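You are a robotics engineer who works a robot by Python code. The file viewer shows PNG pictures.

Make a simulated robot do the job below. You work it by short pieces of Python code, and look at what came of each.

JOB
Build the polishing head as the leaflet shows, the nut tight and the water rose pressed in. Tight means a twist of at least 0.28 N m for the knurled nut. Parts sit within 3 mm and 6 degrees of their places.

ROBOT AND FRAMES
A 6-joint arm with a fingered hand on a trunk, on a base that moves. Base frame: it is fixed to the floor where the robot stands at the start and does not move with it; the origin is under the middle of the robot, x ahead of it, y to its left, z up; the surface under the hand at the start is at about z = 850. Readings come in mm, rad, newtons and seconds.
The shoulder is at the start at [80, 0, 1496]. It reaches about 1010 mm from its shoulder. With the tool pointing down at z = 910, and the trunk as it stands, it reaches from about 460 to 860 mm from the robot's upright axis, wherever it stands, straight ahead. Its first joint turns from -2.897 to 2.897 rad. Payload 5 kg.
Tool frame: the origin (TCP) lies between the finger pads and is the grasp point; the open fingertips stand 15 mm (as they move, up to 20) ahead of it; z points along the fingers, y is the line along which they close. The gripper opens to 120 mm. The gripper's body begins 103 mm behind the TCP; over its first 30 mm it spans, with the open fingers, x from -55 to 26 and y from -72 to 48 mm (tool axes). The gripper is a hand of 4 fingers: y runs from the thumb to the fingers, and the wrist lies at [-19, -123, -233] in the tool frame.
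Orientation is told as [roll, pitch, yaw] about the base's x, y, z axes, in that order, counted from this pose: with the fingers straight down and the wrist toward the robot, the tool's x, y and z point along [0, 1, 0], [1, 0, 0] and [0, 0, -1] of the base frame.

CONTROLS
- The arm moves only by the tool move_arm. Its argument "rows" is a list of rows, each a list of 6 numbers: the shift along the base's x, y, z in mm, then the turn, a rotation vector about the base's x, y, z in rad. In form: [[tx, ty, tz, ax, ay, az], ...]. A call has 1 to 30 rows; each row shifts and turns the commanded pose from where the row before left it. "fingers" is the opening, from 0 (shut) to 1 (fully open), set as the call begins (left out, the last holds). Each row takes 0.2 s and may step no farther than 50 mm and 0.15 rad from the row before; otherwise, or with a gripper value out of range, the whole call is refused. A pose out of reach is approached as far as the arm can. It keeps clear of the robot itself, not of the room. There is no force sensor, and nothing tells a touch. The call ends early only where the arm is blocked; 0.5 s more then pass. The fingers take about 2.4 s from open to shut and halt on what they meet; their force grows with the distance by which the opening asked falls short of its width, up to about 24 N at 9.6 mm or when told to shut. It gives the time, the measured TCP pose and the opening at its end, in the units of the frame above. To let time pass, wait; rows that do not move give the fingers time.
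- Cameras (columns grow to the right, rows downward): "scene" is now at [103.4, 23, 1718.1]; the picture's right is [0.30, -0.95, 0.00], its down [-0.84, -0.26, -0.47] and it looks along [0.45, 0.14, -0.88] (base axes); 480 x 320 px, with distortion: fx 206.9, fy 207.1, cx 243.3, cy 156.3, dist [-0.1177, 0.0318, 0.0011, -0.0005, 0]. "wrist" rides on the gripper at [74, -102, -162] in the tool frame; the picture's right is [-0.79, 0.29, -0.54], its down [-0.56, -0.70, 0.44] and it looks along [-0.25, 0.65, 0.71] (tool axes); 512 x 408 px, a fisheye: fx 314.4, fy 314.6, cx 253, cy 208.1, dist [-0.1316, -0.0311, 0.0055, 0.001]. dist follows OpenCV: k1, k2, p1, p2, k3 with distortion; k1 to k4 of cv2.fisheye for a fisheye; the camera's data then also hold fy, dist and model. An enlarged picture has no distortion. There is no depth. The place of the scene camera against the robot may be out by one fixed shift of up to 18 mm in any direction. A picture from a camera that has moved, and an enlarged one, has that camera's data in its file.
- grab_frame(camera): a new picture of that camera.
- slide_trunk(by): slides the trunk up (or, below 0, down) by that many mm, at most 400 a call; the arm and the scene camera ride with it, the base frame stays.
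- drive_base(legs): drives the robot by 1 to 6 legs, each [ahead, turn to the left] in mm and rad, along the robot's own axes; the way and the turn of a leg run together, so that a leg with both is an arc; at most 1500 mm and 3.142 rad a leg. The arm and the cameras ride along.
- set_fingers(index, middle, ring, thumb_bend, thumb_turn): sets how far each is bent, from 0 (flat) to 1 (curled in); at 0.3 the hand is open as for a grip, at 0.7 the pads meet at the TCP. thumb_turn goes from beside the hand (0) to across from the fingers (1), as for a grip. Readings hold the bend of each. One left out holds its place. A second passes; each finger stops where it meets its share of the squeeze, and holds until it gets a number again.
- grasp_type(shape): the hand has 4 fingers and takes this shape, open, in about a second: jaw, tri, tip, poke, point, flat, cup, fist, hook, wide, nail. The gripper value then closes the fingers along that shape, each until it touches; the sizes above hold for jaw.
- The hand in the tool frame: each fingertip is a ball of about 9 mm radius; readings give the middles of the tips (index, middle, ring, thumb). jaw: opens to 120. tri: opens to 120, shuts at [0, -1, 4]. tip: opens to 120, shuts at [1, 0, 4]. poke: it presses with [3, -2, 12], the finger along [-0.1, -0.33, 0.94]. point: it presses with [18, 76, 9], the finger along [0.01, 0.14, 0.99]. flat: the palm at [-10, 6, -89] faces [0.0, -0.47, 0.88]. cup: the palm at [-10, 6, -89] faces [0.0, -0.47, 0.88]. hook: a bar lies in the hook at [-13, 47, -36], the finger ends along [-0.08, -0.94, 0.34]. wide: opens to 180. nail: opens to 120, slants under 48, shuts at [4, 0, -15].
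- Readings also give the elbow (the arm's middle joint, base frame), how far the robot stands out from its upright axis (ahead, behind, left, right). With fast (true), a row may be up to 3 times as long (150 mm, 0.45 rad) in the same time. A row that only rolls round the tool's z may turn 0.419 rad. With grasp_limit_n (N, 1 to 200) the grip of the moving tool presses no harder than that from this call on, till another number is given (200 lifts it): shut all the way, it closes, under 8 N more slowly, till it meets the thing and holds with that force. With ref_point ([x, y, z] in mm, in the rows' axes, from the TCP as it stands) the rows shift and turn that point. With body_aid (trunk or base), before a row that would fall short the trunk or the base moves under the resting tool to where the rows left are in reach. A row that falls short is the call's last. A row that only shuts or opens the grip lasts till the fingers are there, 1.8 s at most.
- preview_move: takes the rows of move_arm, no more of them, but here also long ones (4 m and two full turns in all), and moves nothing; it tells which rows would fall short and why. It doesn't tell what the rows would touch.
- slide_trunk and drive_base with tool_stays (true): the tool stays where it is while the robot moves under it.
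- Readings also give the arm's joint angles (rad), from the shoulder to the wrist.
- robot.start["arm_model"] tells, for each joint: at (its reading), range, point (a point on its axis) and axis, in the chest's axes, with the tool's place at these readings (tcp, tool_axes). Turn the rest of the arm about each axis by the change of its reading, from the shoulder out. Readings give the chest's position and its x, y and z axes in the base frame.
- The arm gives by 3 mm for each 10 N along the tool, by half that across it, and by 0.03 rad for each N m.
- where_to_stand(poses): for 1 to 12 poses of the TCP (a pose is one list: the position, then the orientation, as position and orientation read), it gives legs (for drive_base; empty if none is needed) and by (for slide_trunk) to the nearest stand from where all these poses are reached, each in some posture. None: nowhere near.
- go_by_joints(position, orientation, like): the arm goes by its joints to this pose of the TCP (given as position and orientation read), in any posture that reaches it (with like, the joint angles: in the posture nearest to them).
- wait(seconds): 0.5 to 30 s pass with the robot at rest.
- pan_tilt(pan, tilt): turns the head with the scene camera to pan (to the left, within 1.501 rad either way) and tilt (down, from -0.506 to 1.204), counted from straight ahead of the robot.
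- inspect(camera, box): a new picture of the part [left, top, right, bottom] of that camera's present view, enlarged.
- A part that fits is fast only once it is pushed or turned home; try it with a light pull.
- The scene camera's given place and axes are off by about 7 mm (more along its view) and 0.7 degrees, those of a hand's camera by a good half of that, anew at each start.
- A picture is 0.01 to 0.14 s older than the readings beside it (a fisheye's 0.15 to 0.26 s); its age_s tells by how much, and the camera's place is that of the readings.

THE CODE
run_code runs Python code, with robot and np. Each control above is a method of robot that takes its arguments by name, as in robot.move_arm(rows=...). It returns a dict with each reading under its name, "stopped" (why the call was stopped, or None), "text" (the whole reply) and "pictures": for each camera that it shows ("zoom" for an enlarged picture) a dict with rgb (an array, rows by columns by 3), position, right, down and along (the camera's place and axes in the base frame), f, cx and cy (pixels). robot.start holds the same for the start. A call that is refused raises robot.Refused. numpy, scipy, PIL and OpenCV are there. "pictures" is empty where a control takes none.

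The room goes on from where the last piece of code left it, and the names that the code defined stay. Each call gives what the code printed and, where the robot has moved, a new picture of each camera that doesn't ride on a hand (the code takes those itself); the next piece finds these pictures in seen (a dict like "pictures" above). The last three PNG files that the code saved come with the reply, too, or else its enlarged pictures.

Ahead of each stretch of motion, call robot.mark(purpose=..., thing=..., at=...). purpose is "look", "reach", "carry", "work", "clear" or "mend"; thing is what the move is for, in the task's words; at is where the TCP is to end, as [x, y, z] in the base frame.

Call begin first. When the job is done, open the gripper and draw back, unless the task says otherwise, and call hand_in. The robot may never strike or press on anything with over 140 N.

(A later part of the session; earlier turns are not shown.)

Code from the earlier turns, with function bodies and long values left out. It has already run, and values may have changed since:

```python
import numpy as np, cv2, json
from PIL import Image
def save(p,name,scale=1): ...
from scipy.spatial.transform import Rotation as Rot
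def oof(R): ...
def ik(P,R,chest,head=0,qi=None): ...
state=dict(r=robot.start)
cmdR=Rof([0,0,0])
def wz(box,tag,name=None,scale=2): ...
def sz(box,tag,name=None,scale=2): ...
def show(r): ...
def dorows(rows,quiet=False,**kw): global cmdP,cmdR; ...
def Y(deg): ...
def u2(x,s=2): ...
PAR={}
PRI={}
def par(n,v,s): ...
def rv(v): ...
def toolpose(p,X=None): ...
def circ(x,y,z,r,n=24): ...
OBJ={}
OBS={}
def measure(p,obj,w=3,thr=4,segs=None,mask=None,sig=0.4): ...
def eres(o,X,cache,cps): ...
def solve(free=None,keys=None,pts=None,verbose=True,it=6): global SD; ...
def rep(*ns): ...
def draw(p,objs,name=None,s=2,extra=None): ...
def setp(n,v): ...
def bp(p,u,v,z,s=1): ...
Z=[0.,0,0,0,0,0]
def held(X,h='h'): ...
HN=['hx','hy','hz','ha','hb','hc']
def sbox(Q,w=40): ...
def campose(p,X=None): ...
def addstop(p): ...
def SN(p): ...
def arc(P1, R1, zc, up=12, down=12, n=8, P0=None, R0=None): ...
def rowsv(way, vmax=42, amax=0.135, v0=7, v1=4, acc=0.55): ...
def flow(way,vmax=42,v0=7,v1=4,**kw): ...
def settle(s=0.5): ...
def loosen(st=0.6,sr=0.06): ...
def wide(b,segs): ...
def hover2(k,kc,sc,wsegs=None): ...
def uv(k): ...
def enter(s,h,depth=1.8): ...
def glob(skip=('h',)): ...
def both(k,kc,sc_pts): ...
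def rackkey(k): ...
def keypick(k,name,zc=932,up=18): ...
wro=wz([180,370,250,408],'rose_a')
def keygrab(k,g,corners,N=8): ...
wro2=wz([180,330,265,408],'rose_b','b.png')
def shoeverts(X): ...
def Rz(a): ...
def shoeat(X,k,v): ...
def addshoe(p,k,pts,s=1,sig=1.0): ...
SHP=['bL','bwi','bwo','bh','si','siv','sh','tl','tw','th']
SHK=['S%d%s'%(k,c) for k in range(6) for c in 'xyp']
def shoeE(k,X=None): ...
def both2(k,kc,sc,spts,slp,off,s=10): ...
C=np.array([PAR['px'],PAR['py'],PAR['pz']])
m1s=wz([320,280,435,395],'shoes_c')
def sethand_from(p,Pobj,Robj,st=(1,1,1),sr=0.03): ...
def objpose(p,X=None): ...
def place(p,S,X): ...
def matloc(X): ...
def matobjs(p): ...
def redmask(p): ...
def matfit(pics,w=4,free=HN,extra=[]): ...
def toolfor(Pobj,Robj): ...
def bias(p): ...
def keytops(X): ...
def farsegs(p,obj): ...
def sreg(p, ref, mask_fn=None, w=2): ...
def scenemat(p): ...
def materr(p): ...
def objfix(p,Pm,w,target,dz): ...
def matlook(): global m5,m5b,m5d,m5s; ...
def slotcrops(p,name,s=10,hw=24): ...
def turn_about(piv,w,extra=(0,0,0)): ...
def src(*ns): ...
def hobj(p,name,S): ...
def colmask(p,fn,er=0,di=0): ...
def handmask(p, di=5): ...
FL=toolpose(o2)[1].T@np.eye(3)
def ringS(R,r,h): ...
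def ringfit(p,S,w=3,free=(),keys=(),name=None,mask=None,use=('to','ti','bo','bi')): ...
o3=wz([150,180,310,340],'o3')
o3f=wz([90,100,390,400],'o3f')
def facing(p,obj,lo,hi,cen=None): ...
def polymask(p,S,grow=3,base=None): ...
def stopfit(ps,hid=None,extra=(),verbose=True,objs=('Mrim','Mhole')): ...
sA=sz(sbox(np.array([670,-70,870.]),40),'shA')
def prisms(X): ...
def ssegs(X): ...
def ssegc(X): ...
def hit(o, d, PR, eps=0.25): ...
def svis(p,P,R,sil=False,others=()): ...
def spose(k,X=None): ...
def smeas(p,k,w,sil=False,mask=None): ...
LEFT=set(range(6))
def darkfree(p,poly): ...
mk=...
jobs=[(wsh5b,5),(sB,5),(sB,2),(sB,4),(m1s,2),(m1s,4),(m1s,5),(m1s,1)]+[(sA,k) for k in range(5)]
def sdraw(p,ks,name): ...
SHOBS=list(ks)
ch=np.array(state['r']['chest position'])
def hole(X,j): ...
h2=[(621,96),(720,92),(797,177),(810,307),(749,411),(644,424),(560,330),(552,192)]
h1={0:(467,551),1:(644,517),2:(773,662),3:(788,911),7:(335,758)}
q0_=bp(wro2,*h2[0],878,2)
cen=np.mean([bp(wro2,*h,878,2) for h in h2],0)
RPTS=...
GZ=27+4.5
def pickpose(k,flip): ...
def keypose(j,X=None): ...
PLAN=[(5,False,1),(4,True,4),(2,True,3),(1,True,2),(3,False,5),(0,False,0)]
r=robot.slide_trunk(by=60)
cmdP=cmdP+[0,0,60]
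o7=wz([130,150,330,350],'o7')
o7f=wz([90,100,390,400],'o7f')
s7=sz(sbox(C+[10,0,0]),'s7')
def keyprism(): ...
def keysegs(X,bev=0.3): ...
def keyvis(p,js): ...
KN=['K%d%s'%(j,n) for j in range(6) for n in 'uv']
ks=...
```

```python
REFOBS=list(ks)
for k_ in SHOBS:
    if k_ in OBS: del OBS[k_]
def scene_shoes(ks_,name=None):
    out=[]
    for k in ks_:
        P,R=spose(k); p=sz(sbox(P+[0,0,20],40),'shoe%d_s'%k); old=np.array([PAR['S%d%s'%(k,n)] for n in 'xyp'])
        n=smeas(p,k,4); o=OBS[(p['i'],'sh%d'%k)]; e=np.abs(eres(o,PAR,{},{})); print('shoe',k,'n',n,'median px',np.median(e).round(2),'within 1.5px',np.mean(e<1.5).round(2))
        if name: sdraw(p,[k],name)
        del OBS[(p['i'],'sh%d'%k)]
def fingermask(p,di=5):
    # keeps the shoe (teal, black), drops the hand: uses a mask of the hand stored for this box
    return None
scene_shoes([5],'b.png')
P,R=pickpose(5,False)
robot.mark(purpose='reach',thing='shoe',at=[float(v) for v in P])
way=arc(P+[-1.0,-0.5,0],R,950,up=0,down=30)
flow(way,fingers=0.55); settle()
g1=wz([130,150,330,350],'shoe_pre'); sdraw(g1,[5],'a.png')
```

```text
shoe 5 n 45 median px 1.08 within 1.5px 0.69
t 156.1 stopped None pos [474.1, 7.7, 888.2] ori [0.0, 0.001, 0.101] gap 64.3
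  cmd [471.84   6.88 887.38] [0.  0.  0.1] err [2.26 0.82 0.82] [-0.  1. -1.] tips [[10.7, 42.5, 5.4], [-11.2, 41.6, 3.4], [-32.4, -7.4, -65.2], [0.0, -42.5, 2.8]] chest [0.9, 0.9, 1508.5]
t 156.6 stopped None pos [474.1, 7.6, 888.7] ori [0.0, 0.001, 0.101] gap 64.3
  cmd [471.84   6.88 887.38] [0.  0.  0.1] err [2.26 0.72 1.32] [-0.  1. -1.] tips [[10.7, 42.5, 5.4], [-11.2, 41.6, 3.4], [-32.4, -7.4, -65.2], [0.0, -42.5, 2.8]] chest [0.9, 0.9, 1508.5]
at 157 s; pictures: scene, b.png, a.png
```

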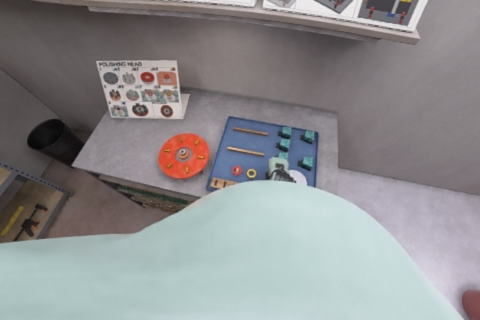

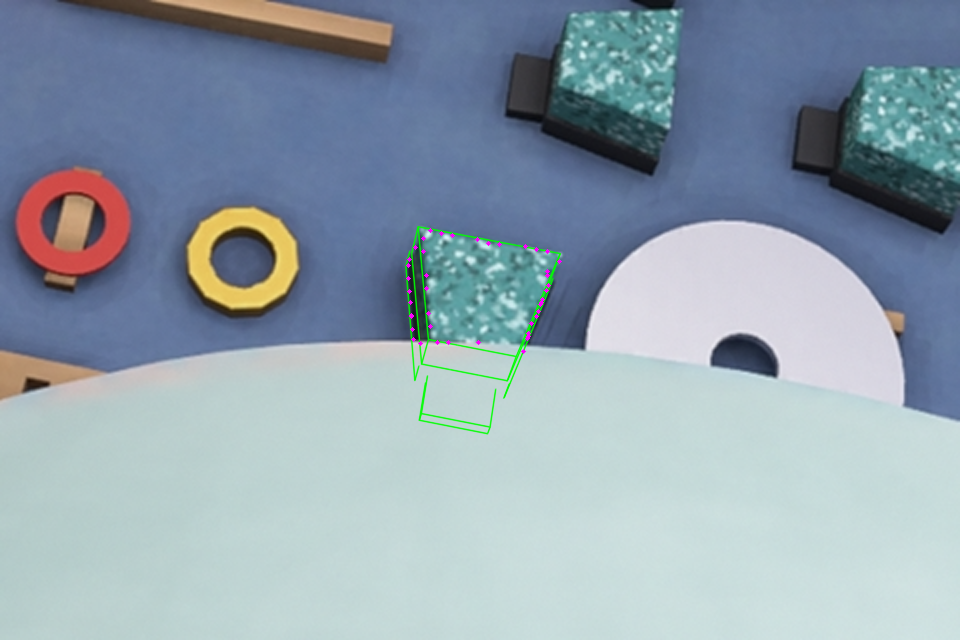

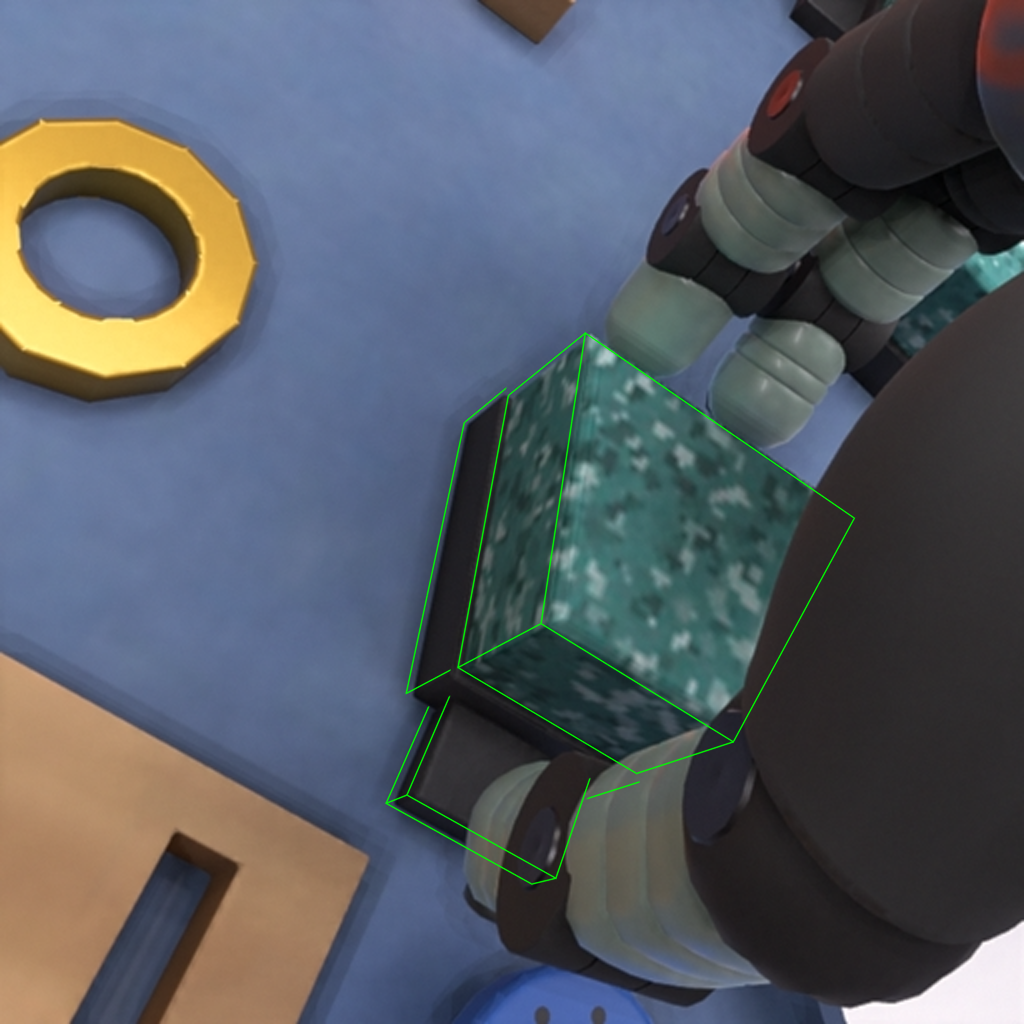

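```python
n1=wz([100,155,200,255],'nut_b'); r1=wz([205,320,285,400],'rose_c'); s8=sz(sbox(C+[10,0,0]),'plate_s')
# refine key offsets with the free view
for it in range(2):
    kk=[]
    for n,sg in (('keys',keyvis(s8,range(6))),('Mrim',None),('Otop',None),('spi',None)):
        measure(s8,n,w=2.5,segs=sg,mask=None if n!='Otop' else ~polymask(s8,np.concatenate([circ(C[0],C[1],913.6,12.3),circ(C[0],C[1],893,12.3)]),3)); kk.append((s8['i'],n))
    solve(SN(o7)+SN(s7)+SN(s8)+['Mx','My','Ox','Oy','Oh']+KN,REFOBS+kk,[],verbose=False)
rep(*KN); rep('Mx','My'); REFOBS+=kk
robot.mark(purpose='reach',thing='shoe',at=[float(v) for v in P])
dorows([Z],fingers=0.0,grasp_limit_n=15); settle(0.7)
SB=[150,185,310,345]
g2=wz(SB,'shoe_shut'); sdraw(g2,[5],'a.png'); save(n1,'b.png',2); save(r1,'c.png',2)
```

```text
K0u=0.46(0.15)  K0v=-0.25(0.13)  K1u=0.39(0.11)  K1v=0.48(0.12)  K2u=0.57(0.09)  K2v=-0.36(0.13)  K3u=0.51(0.20)  K3v=-0.05(0.16)  K4u=-0.54(0.25)  K4v=-0.53(0.16)  K5u=0.14(0.23)  K5v=-0.40(0.13)
Mx=459.54(0.08)  My=426.75(0.08)
t 158.5 stopped None pos [474.1, 7.7, 888.6] ori [0.0, 0.001, 0.101] gap 37.7
  cmd [471.84   6.88 887.38] [0.  0.  0.1] err [2.26 0.82 1.22] [-0.  1. -1.] tips [[10.8, 26.2, 4.8], [-11.6, 27.2, 3.8], [-33.0, -8.2, -72.0], [0.8, -30.9, 4.2]] chest [1.0, 1.0, 1508.5]
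t 159.2 stopped None pos [474.1, 7.6, 888.6] ori [0.0, 0.001, 0.101] gap 37.5
  cmd [471.84   6.88 887.38] [0.  0.  0.1] err [2.26 0.72 1.22] [-0.  1. -1.] tips [[11.5, 26.2, 5.4], [-11.3, 26.6, 3.9], [-33.3, -5.5, -77.2], [0.8, -30.9, 4.2]] chest [1.0, 0.9, 1508.5]
at 159 s; pictures: scene, a.png, b.png, c.png
```

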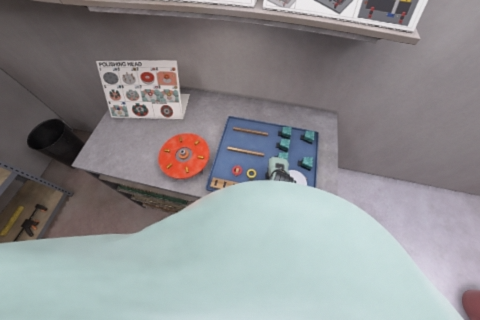

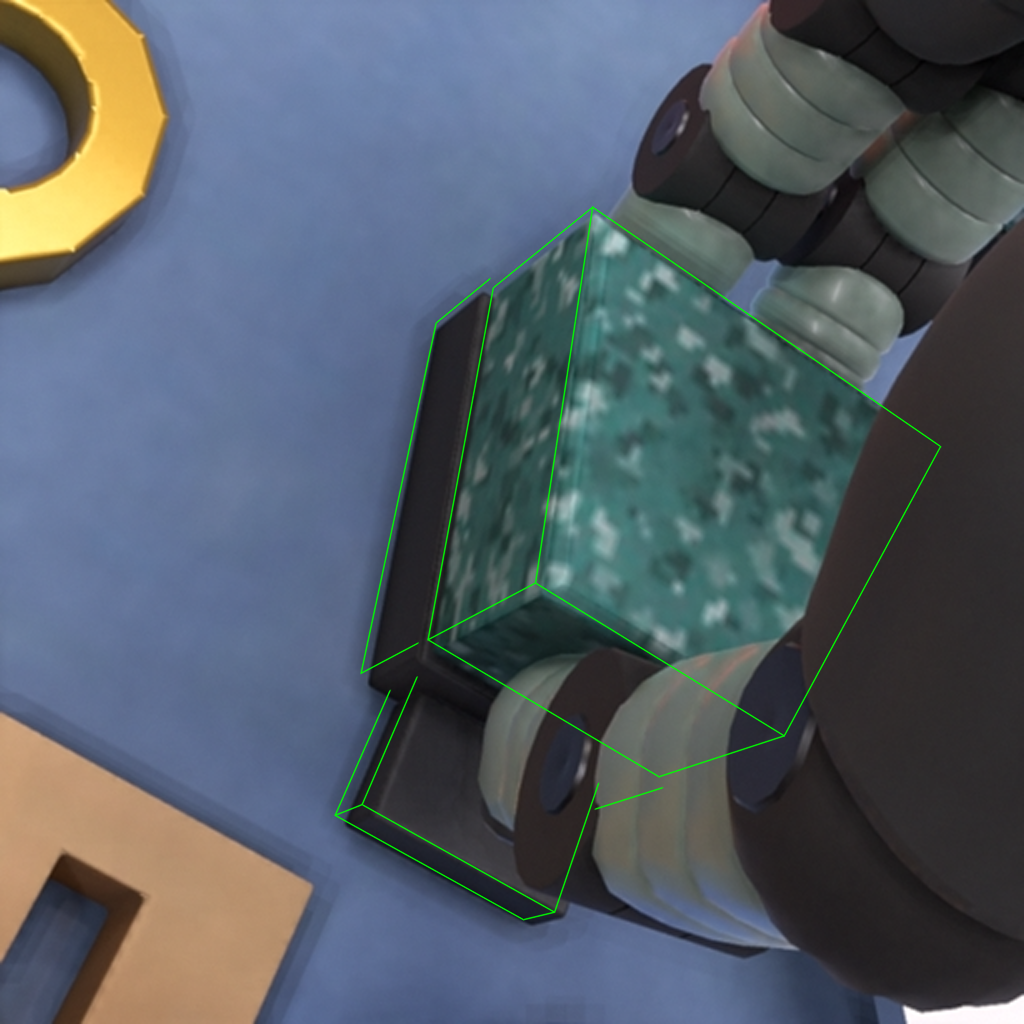

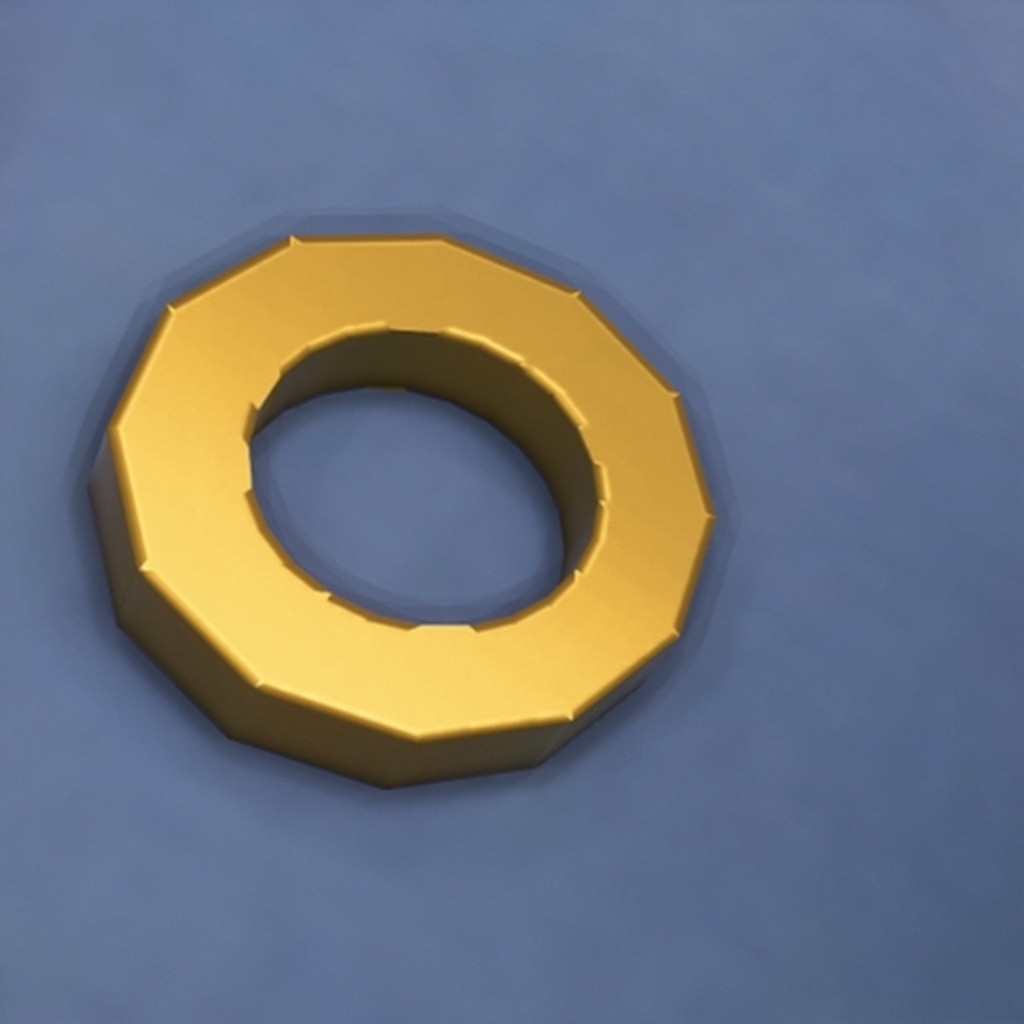

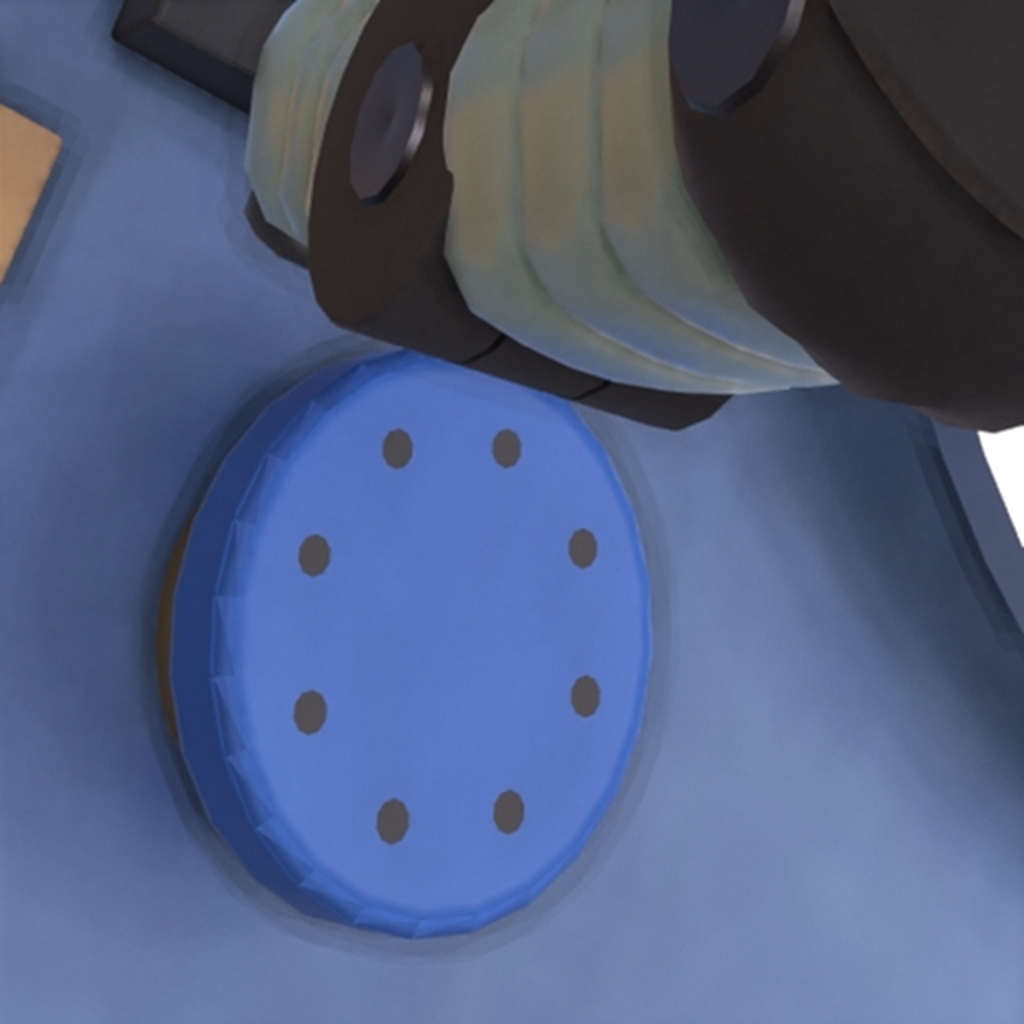

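```python
TH=[(468,760),(488,688),(545,643),(620,636),(690,643),(793,613),(813,520),(868,400),(958,278),(1024,218),(1024,1024),(740,975),(503,893),(468,812)]
THM=darkfree(g2,TH)
m_g1=darkfree(g1,[(455,850),(470,780),(540,745),(620,740),(700,715),(735,690),(760,590),(820,450),(920,335),(1024,255),(1024,1024),(700,1020),(490,960)])
for it in range(2):
    ks=[]
    for p,k in jobs+[(g1,5)]: smeas(p,k,3 if it==0 else 2.5,mask=m_g1 if p is g1 else mk.get(p['i'])); ks.append((p['i'],'sh%d'%k))
    solve(SHP+SHK+['tz']+SN(sA)+SN(m1s)+SN(g1),ks,[],verbose=it==1)
rep(*SHP,'tz'); rep(*SN(g1)); rep(*SHK)
for k_ in ks: del OBS[k_]
def shoefit(p,w=4,name=None,verbose=True):
    S=ssegc(PAR)
    for it in range(2):
        hobj(p,'h_s',S); measure(p,'h_s',w=w if it==0 else 2.5,segs=svis(p,*objpose(p)),mask=THM)
        solve(HN,[(p['i'],'h_s')],[],verbose=verbose and it==1)
    if name:
        im=draw(p,[OBJ['h_s'](PAR)[svis(p,*objpose(p))]],None,2)
        for q in OBS[(p['i'],'h_s')]['uv']: cv2.circle(im,tuple(int(v) for v in np.round((q+0.5)*2-0.5)),2,(255,0,255),-1)
        Image.fromarray(im).save(name)
    e=np.abs(eres(OBS[(p['i'],'h_s')],PAR,{},{})); del OBS[(p['i'],'h_s')]
    if verbose: rep(*HN)
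    return np.mean(e<1.0)
def grabbed(p,k,name=None):
    global FL
    addstop(p); P,R=spose(k); FL=toolpose(p)[1].T@R
    sethand_from(p,P,R,st=(2,2,0.7),sr=0.02); PRI['hc']=(0,0.05)
    q=shoefit(p,7,verbose=False); q=shoefit(p,3,name); Po,Ro=objpose(p); print('fit',round(q,2),'moved by',Po-P,Rot.from_matrix(Ro@R.T).as_rotvec()*1000)
grabbed(g2,5,'a.png')
```

```text
shoe5_b/sh5:112,0.41 shB/sh5:58,0.45 shB/sh2:53,0.20 shB/sh4:47,0.28 shoes_c/sh2:109,0.21 shoes_c/sh4:108,0.28 shoes_c/sh5:28,0.35 shoes_c/sh1:29,0.28 shA/sh0:51,0.30 shA/sh1:55,0.30 shA/sh2:57,0.21 shA/sh3:56,0.28 shA/sh4:69,0.33 shoe_pre/sh5:82,0.34
bL=45.59(0.21)  bwi=34.05(0.13)  bwo=55.24(0.13)  bh=15.39(0.13)  si=0.90(0.11)  siv=0.91(0.06)  sh=40.06(0.12)  tl=15.30(0.13)  tw=25.79(0.12)  th=7.40(0.15)  tz=855.94(0.26)
s156.6x=-0.40(0.19)  s156.6y=0.75(0.18)  s156.6z=0.02(0.30)  s156.6a=0.0009(0.0015)  s156.6b=-0.0005(0.0015)  s156.6c=-0.0007(0.0014)
S0x=733.53(0.37)  S0y=-5.37(0.27)  S0p=-1.4225(0.0066)  S1x=658.82(0.33)  S1y=-12.53(0.22)  S1p=-1.5320(0.0050)  S2x=584.18(0.28)  S2y=-19.39(0.16)  S2p=-1.4597(0.0026)  S3x=743.98(0.39)  S3y=-119.87(0.27)  S3p=-1.5123(0.0062)  S4x=594.81(0.31)  S4y=-133.78(0.17)  S4p=-1.4965(0.0028)  S5x=472.29(0.20)  S5y=7.30(0.11)  S5p=0.1033(0.0012)
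shoe_shut/h_s:87,0.34
hx=-1.59(0.08)  hy=-1.08(0.13)  hz=32.68(0.25)  ha=-0.0000(0.0034)  hb=-0.0031(0.0024)  hc=-0.0144(0.0018)
fit 0.8 moved by [-0.17 -0.93 -0.37] [-3.04 -0.31 14.44]
at 159 s; pictures: a.png
```

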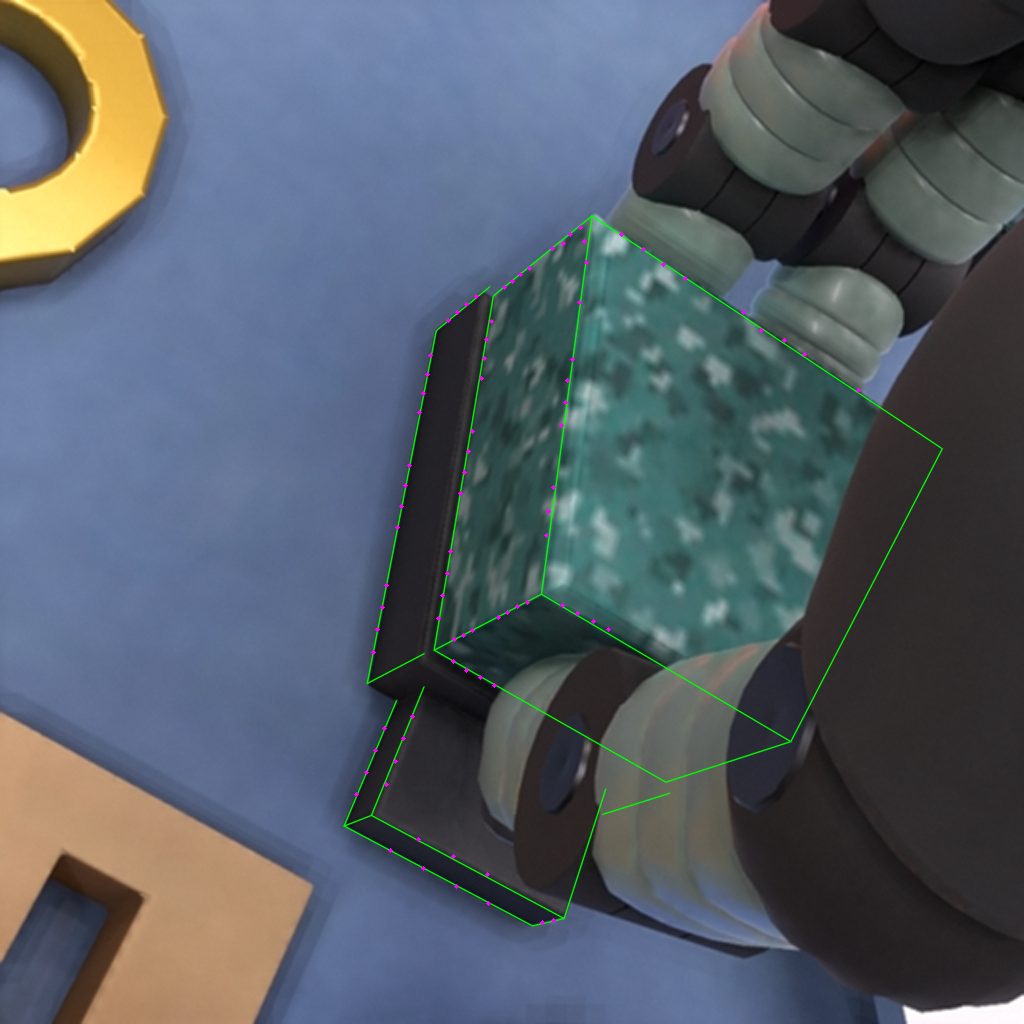

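```python
PLACED=[]
def obstacles():
    # (prisms, P, R) of the shoes, and the spindle
    out=[(prisms(PAR),)+spose(k) for k in LEFT]+[(prisms(PAR),)+keypose(j) for j in PLACED]
    a=np.arange(8)*np.pi/4; ring=np.stack([np.cos(a),np.sin(a)],1)
    out.append(([(ring*13,0,34.3),(ring*26,0,13.7)],np.array(C),np.eye(3)))
    out+=[([(keyprism(),0,9.3)],)+keypose(j) for j in range(6)]
    return out
def sdist(pt,q,z0,z1):
    d=[z0-pt[:,2],pt[:,2]-z1]; e2=[]
    for c in range(len(q)):
        e=q[(c+1)%len(q)]-q[c]; n=np.array([e[1],-e[0]])/np.linalg.norm(e); e2.append((pt[:,:2]-q[c])@n)
    h=np.max(e2,0); v=np.max(d,0); return np.where((h>0)&(v>0),np.hypot(h,v),np.maximum(h,v))
def clearance(rows,body,skip_end=25,skip_start=25):
    # least distance of body points (tool frame, with radius) to the obstacles along the rows
    P=cmdP.copy(); R=cmdR.copy(); poses=[]
    for w in rows:
        for f in (0.25,0.5,0.75,1): poses.append((P+f*np.array(w[:3]),rv(f*np.array(w[3:]))@R))
        P,R=poses[-1]
    best=(1e9,None); ob=obstacles()
    for Q,Rq in poses:
        if np.linalg.norm((Q-P)[:2])<1.5 or np.linalg.norm((Q-cmdP)[:2])<1.5: continue
        W=body[:,:3]@Rq.T+Q
        for PR,Po,Ro in ob:
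            if np.linalg.norm(Po[:2]-Q[:2])>130: continue
            L=(W-Po)@Ro; d=min((sdist(L,*pr)-body[:,3]).min() for pr in PR)
            if d<best[0]: best=(d,np.round(Q))
    return best
def handbody(gap):
    g=gap/2+9
    return np.array([[11,g,5,10],[-11,g,5,10],[0,-g,4,10],[11,g+10,-17,12],[-11,g+10,-17,12],[0,-g-10,-17,12],[-34,40,-35,13]],float)
def shoebody():
    t,Rh=held(PAR); S=ssegc(PAR); pts=np.unique(np.round(S.reshape(-1,3),2),axis=0); pts=pts[pts[:,2]<0.1]
    pts=np.concatenate([pts,[[0,0,0],[-12,0,0],[12,0,0],[-38,0,0]]])
    W=pts@(Rh@FL).T+t; return np.concatenate([np.c_[W,np.zeros(len(W))],handbody(44)])
def carry_rows(j,h=4.0,zc=968,up=22,down=22,b=(0,0,0)):
    Q,Rk=keypose(j); Pt,Rt=toolfor(Q+[0,0,PAR['kP']-PAR['mt']+h],Rk)
    return rowsv(arc(Pt+np.array(b),Rt,zc,up=up,down=down),vmax=42,v0=7,v1=4),Pt,Rt
LEFT.discard(5)
rows,Pt,Rt=carry_rows(1,b=(-0.5,-0.7,-0.8)); print(Pt,oof(Rt),len(rows),clearance(rows,shoebody()))
print(robot.preview_move(rows=rows)['text'][:300])
```

```text
[449.66 512.09 931.29] [0.   0.   1.65] 18 (np.float64(16.906328805213665), array([450., 482., 962.]))
every row is in reach
fingertips at the last pose, as now bent (base frame): [[436.0, 539.0, 926.0], [459.0, 541.0, 926.0], [484.0, 510.0, 1007.0], [452.0, 482.0, 927.0]]
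at 159 s; pictures: scene
```

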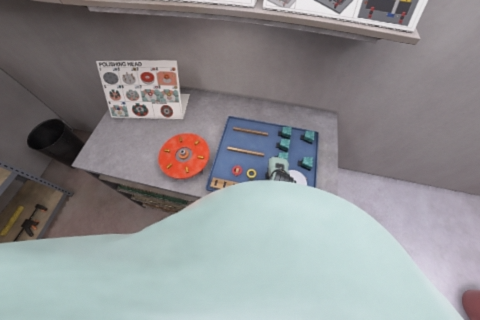

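```python
def refmask(p,j=None):
    m=handmask(p,6)
    if p['cam']=='wrist': m&=~polymask(p,place(p,ssegc(PAR),PAR),5)
    for i in PLACED: m&=~polymask(p,ssegc(PAR)@keypose(i)[1].T+keypose(i)[0],4)
    return m
SPIN=np.concatenate([circ(C[0],C[1],913.6,12.3),circ(C[0],C[1],893,12.3)])
def reffit(ps,verbose=True,free=()):
    for it,w in enumerate((5,2.5)):
        ks=[]
        for p in ps:
            m=refmask(p); sp=~polymask(p,SPIN,3); so=~polymask(p,np.concatenate([OBJ['Otop'](PAR),OBJ['Obot'](PAR)]),3)
            measure(p,'Mrim',w=w,mask=m&sp); measure(p,'Mhole',w=w,mask=m&sp&so); measure(p,'Otop',w=min(w,3.5),mask=m&sp); measure(p,'spi',w=min(w,3),mask=handmask(p,6)&m)
            measure(p,'keys',w=min(w,3),segs=keyvis(p,[i for i in range(6) if i not in PLACED]),mask=m&sp)
            ks+=[(p['i'],n) for n in ('Mrim','Mhole','Otop','spi','keys')]
        solve(SN(ps[0])+list(free),ks,[],verbose=verbose and it==1)
    if verbose: rep(*SN(ps[0]),*free)
    return ks
def shoehover(j,names=('a.png','b.png'),free=(),st=0.8,sr=0.04):
    p=wz(SB,'shoe_hover'); pf=wz([90,100,390,400],'shoe_hoverw')
    loosen(st,sr); q=shoefit(p,5,verbose=False); q=shoefit(p,2.5)
    ks=reffit([p,pf],free=free); Po,Ro=objpose(p); Q,Rk=keypose(j); w=Rot.from_matrix(Ro@Rk.T).as_rotvec()
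    print('fit',round(q,2),'shoe - seat (u,v,z)',Rk.T@(Po-Q),'world',(Po-Q)[:2],'turn mrad (u,v,z)',np.round(Rk.T@w*1000))
    if names:
        draw(p,[OBJ['h_s'](PAR)[svis(p,Po,Ro)],'Mrim','Mhole','Otop'],names[0],2); draw(pf,['Mrim','Mhole','Otop','spi','keys'],names[1],2)
    for k in ks: del OBS[k]
    return p,Po,w
robot.mark(purpose='carry',thing='shoe',at=[float(Pt[0]),float(Pt[1]),float(Pt[2]-13.3)])
dorows(rows,quiet=True); settle()
hp,Po,w=shoehover(1)
```

```text
t 163.8 stopped None pos [449.3, 514.4, 930.7] ori [0.009, 0.006, 1.644] gap 37.2
  cmd [449.16 511.39 930.49] [0.   0.   1.65] err [0.14 3.01 0.21] [-5.  6. -1.] tips [[11.5, 26.2, 5.4], [-11.3, 26.6, 3.9], [-33.3, -5.5, -77.2], [0.8, -30.9, 4.2]] chest [1.1, 1.4, 1508.5]
shoe_hover/h_s:88,0.29
hx=-1.61(0.08)  hy=-0.92(0.12)  hz=33.15(0.23)  ha=0.0008(0.0030)  hb=0.0038(0.0024)  hc=-0.0163(0.0017)
shoe_hover/Mrim:8,0.17 shoe_hover/Mhole:15,0.37 shoe_hoverw/Mrim:18,0.15 shoe_hoverw/Mhole:34,0.21 shoe_hoverw/Otop:31,0.18 shoe_hoverw/spi:12,0.51 shoe_hoverw/keys:16,1.08
s163.8x=0.69(0.09)  s163.8y=-0.44(0.05)  s163.8z=0.46(0.07)  s163.8a=0.0025(0.0011)  s163.8b=0.0005(0.0008)  s163.8c=-0.0049(0.0009)
fit 0.88 shoe - seat (u,v,z) [ 1.22 -0.37 12.65] world [0.26 1.25] turn mrad (u,v,z) [13.  2. -4.]
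at 164 s; pictures: scene, a.png, b.png
```

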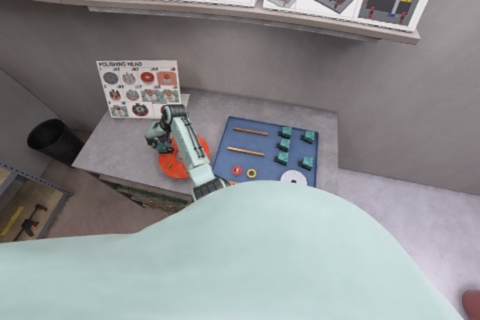

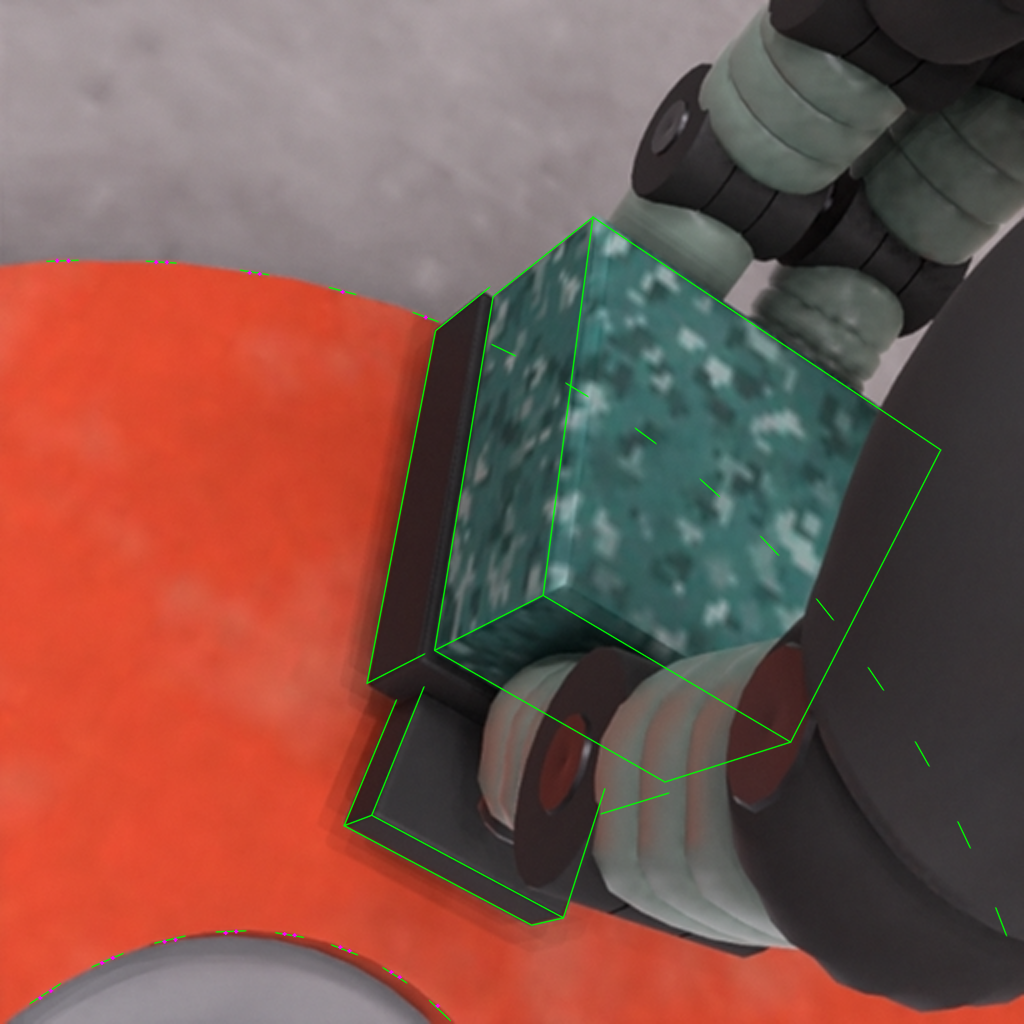

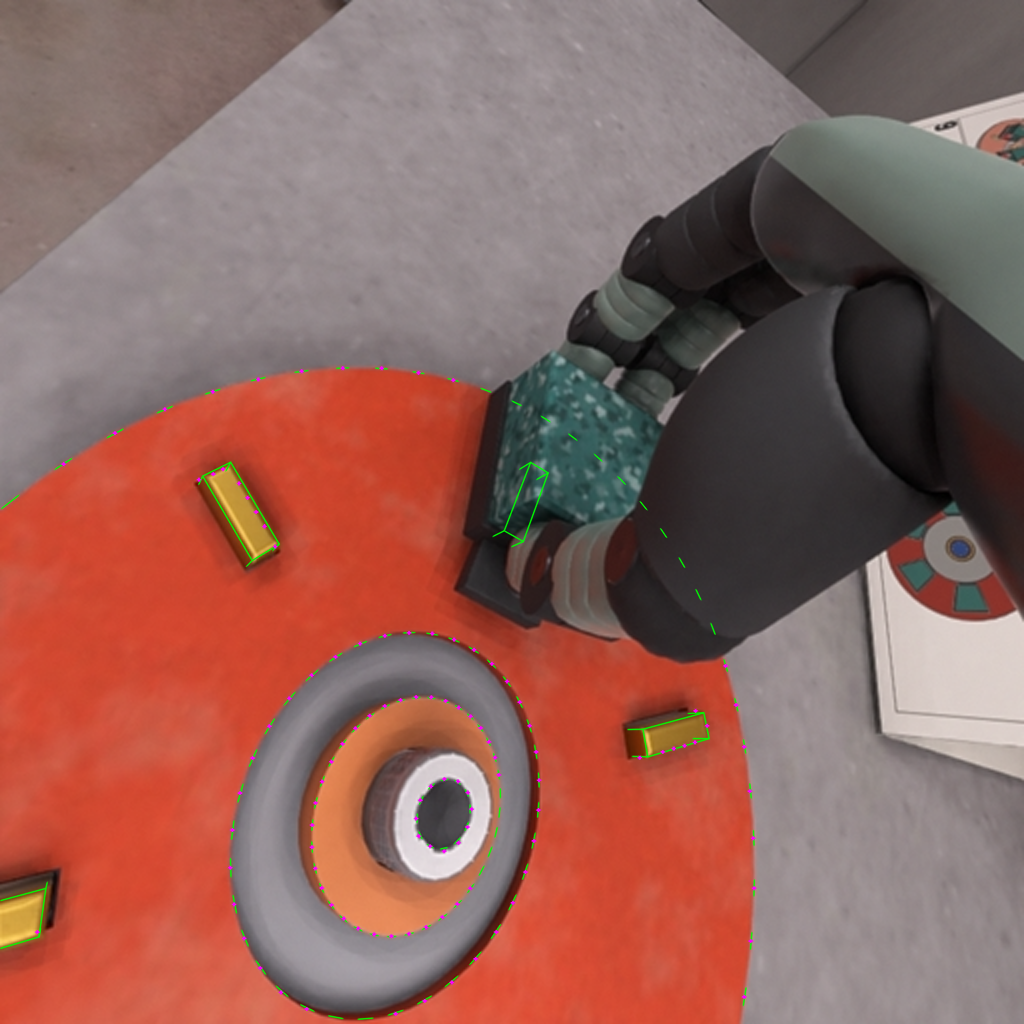

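```python
def shoe_enter(j,hp,Po,w,depth=4.0):
    Q,Rk=keypose(j); hgt=Po[2]-(Q[2]+PAR['kP']-PAR['mt'])
    w2=w*(np.abs(w)>0.006)
    d,Rc=objfix(hp,Po,w2,Q,0); rw=Rot.from_matrix(Rc).as_rotvec(); d1=max(0,min(1.5,hgt-1.8)); rest=hgt-d1+depth
    rows=[[d[0],d[1],d[2]-d1,*rw],[0,0,-0.8,0,0,0],[0,0,-(rest-0.8)/2,0,0,0],[0,0,-(rest-0.8)/2,0,0,0]]
    dorows([[float(v) for v in r] for r in rows],quiet=True); settle()
h0=np.array([PAR[n] for n in HN]); shoe_enter(1,hp,Po,w)
hp,Po,w=shoehover(1); print('in-hand change',np.round(np.array([PAR[n] for n in HN])-h0,3))
```

```text
t 165.3 stopped None pos [448.9, 513.5, 923.1] ori [-0.005, 0.002, 1.645] gap 37.3
  cmd [448.48 510.13 923.12] [-0.01  0.    1.65] err [ 0.42  3.37 -0.02] [-0.  5. -0.] tips [[11.5, 26.2, 5.4], [-11.3, 26.6, 3.9], [-33.3, -5.5, -77.2], [0.0, -31.4, 3.6]] chest [1.2, 1.4, 1508.5]
shoe_hover/h_s:88,0.29
hx=-1.59(0.08)  hy=-0.93(0.12)  hz=33.23(0.23)  ha=0.0029(0.0027)  hb=0.0062(0.0024)  hc=-0.0167(0.0017)
shoe_hover/Mrim:9,0.26 shoe_hover/Mhole:16,0.56 shoe_hoverw/Mrim:18,0.13 shoe_hoverw/Mhole:33,0.19 shoe_hoverw/Otop:30,0.17 shoe_hoverw/spi:12,0.50 shoe_hoverw/keys:18,0.76
s165.3x=1.00(0.09)  s165.3y=-1.28(0.04)  s165.3z=0.05(0.07)  s165.3a=0.0030(0.0010)  s165.3b=0.0013(0.0007)  s165.3c=-0.0042(0.0009)
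fit 0.84 shoe - seat (u,v,z) [ 0.01 -0.6   4.75] world [0.59 0.07] turn mrad (u,v,z) [ 1.  1. -2.]
in-hand change [ 0.02 -0.01  0.08  0.    0.   -0.  ]
at 165 s; pictures: scene, a.png, b.png
```

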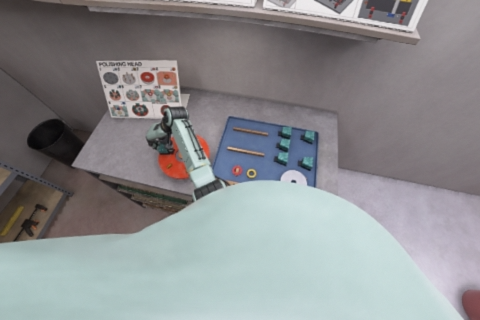

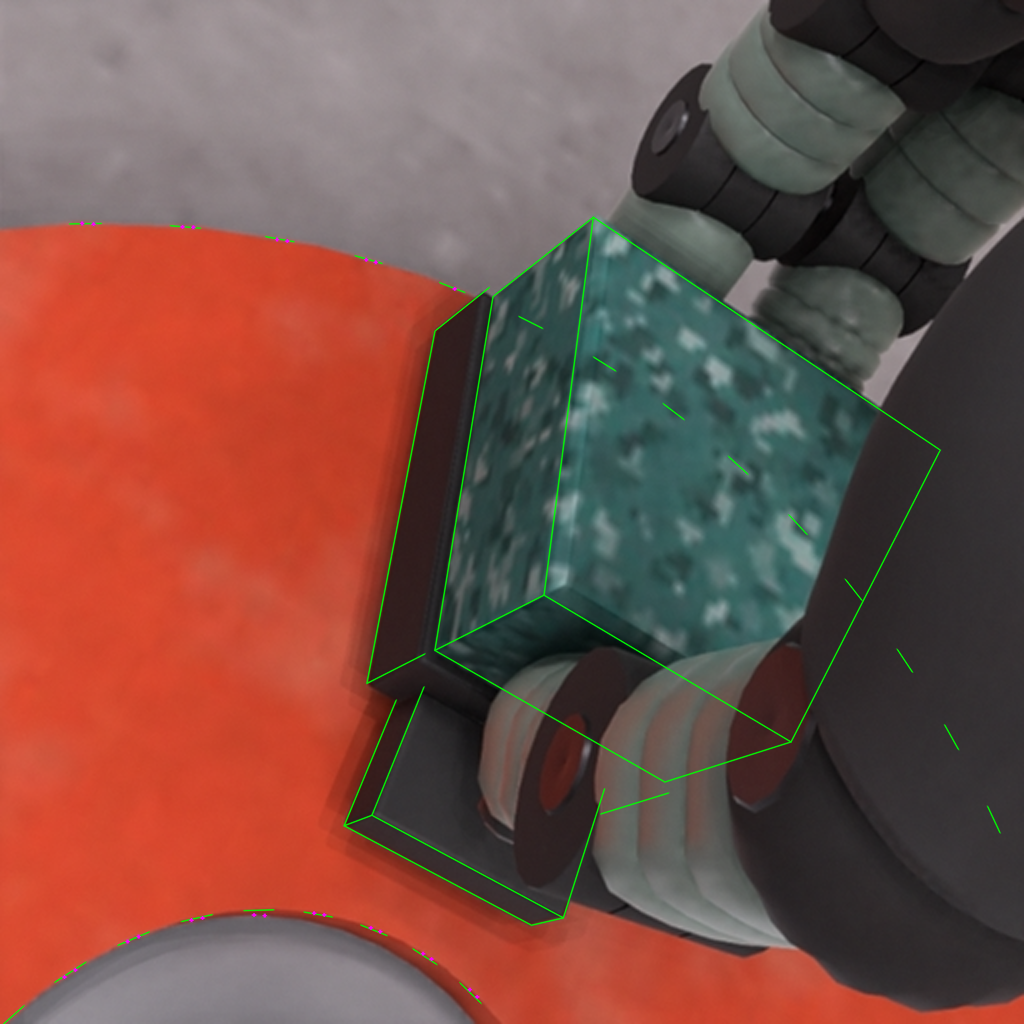

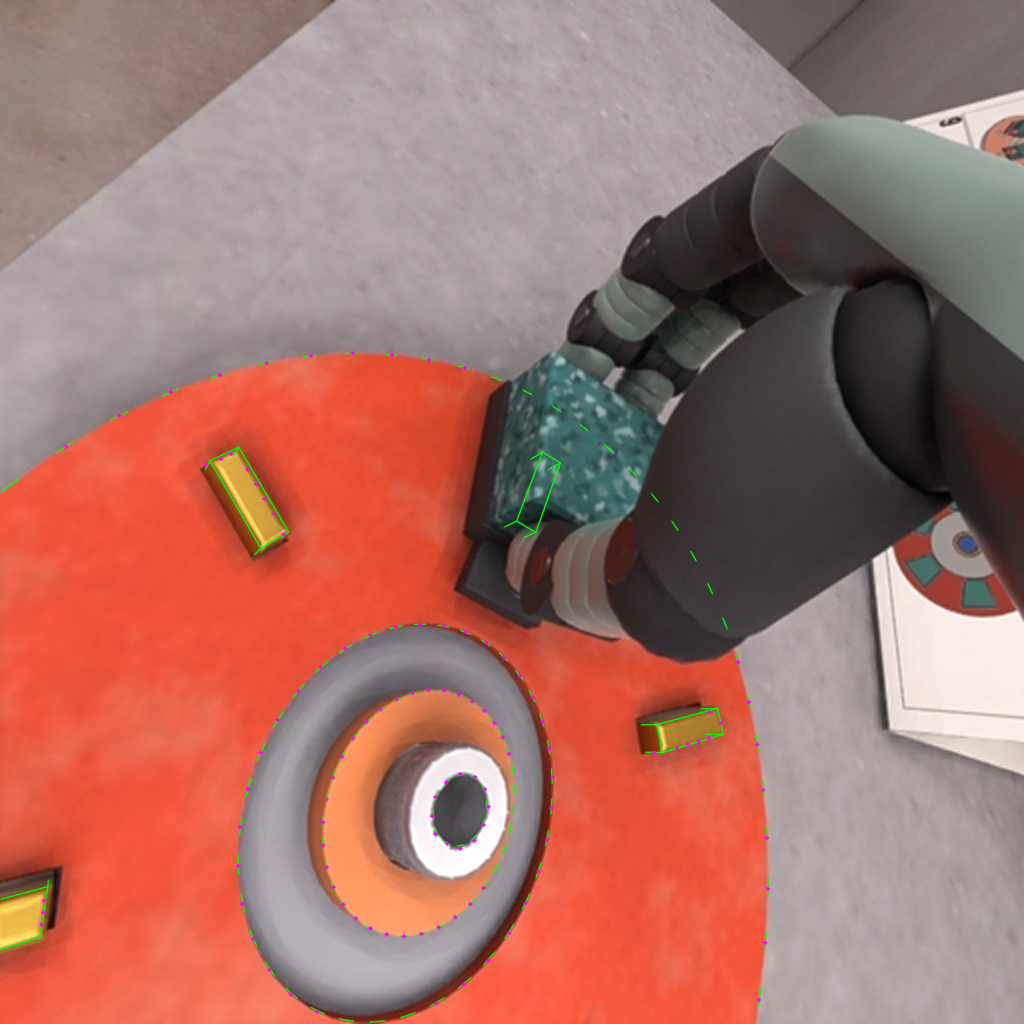

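```python
for j_ in range(6):
    for n,v in zip('xyzabc',(1,1,1.5,0.02,0.02,0.04)): par('T%d%s'%(j_,n),0,v)
def tpose(j,X=None):
    X=PAR if X is None else X; a=X['pphi']+j*np.pi/3; Rk=Rz(a)
    Q=np.array([X['px'],X['py'],X['pz']+X['mt']])+Rk@np.array([X['rs']+X['T%dx'%j],X['T%dy'%j],X['T%dz'%j]])
    return Q,Rk@rv([X['T%da'%j],X['T%db'%j],X['T%dc'%j]])
for j_ in range(6): OBJ['ts%d'%j_]=lambda X,j=j_: ssegc(X)@tpose(j,X)[1].T+tpose(j,X)[0]
TN=lambda j:['T%d%s'%(j,n) for n in 'xyzabc']
def shoe_seat(j,Po,name='a.png'):
    Q,Rk=keypose(j); dz=Po[2]-Q[2]+0.5
    dorows([[0,0,-dz*0.6,0,0,0],[0,0,-dz*0.4,0,0,0]],quiet=True)
    robot.mark(purpose='clear',thing='shoe',at=[float(cmdP[0]),float(cmdP[1]),float(cmdP[2]+32)])
    dorows([Z],quiet=True,fingers=0.53); settle()
    p=wz(SB,'shoe_open'); pf=wz([90,100,390,400],'shoe_openw'); ks=reffit([p,pf],verbose=False)
    for k in ks: del OBS[k]
    m=darkfree(p,[(x-12 if x<700 else x,y) for x,y in TH])
    for w in (5,2.5):
        measure(p,'ts%d'%j,w=w,segs=svis(p,*tpose(j)),mask=m); solve(TN(j),[(p['i'],'ts%d'%j)],[],verbose=w<3)
    rep(*TN(j)); draw(p,[OBJ['ts%d'%j](PAR)[svis(p,*tpose(j))],'Mrim','Mhole'],name,2); del OBS[(p['i'],'ts%d'%j)]
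    PLACED.append(j)
    return abs(PAR['T%dz'%j])<1.2
def reach_rows(k,flip,zc=975,b=(0,0,0)):
    P,R=pickpose(k,flip); rows=rowsv(arc(P+np.array(b),R,zc,up=30,down=30))
    print('rows',len(rows),'clear',clearance(rows,handbody(64)),robot.preview_move(rows=rows)['text'][:120].split('\n')[0]); return rows,P
ok=shoe_seat(1,Po)
scene_shoes([4],'b.png'); rows,P=reach_rows(4,True,zc=960,b=(-1,-1,-0.7))
```

```text
t 168.3 stopped None pos [449.5, 513.0, 916.8] ori [-0.005, 0.002, 1.645] gap 63.2
  cmd [448.48 510.13 917.87] [-0.01  0.    1.65] err [ 1.02  2.87 -1.07] [-0.  5. -0.] tips [[10.6, 41.2, 4.5], [-10.9, 41.0, 5.3], [-33.4, -9.2, -65.7], [0.0, -41.4, 3.8]] chest [1.0, 1.2, 1508.5]
shoe_open/ts1:81,0.29
T1x=-0.25(0.17)  T1y=-0.30(0.09)  T1z=0.26(0.27)  T1a=0.0005(0.0025)  T1b=-0.0013(0.0029)  T1c=-0.0144(0.0018)
shoe 4 n 56 median px 0.55 within 1.5px 0.98
rows 22 clear (np.float64(10.774421320275945), array([452., 493., 951.])) every row is in reach
at 168 s; pictures: scene, a.png, b.png
```

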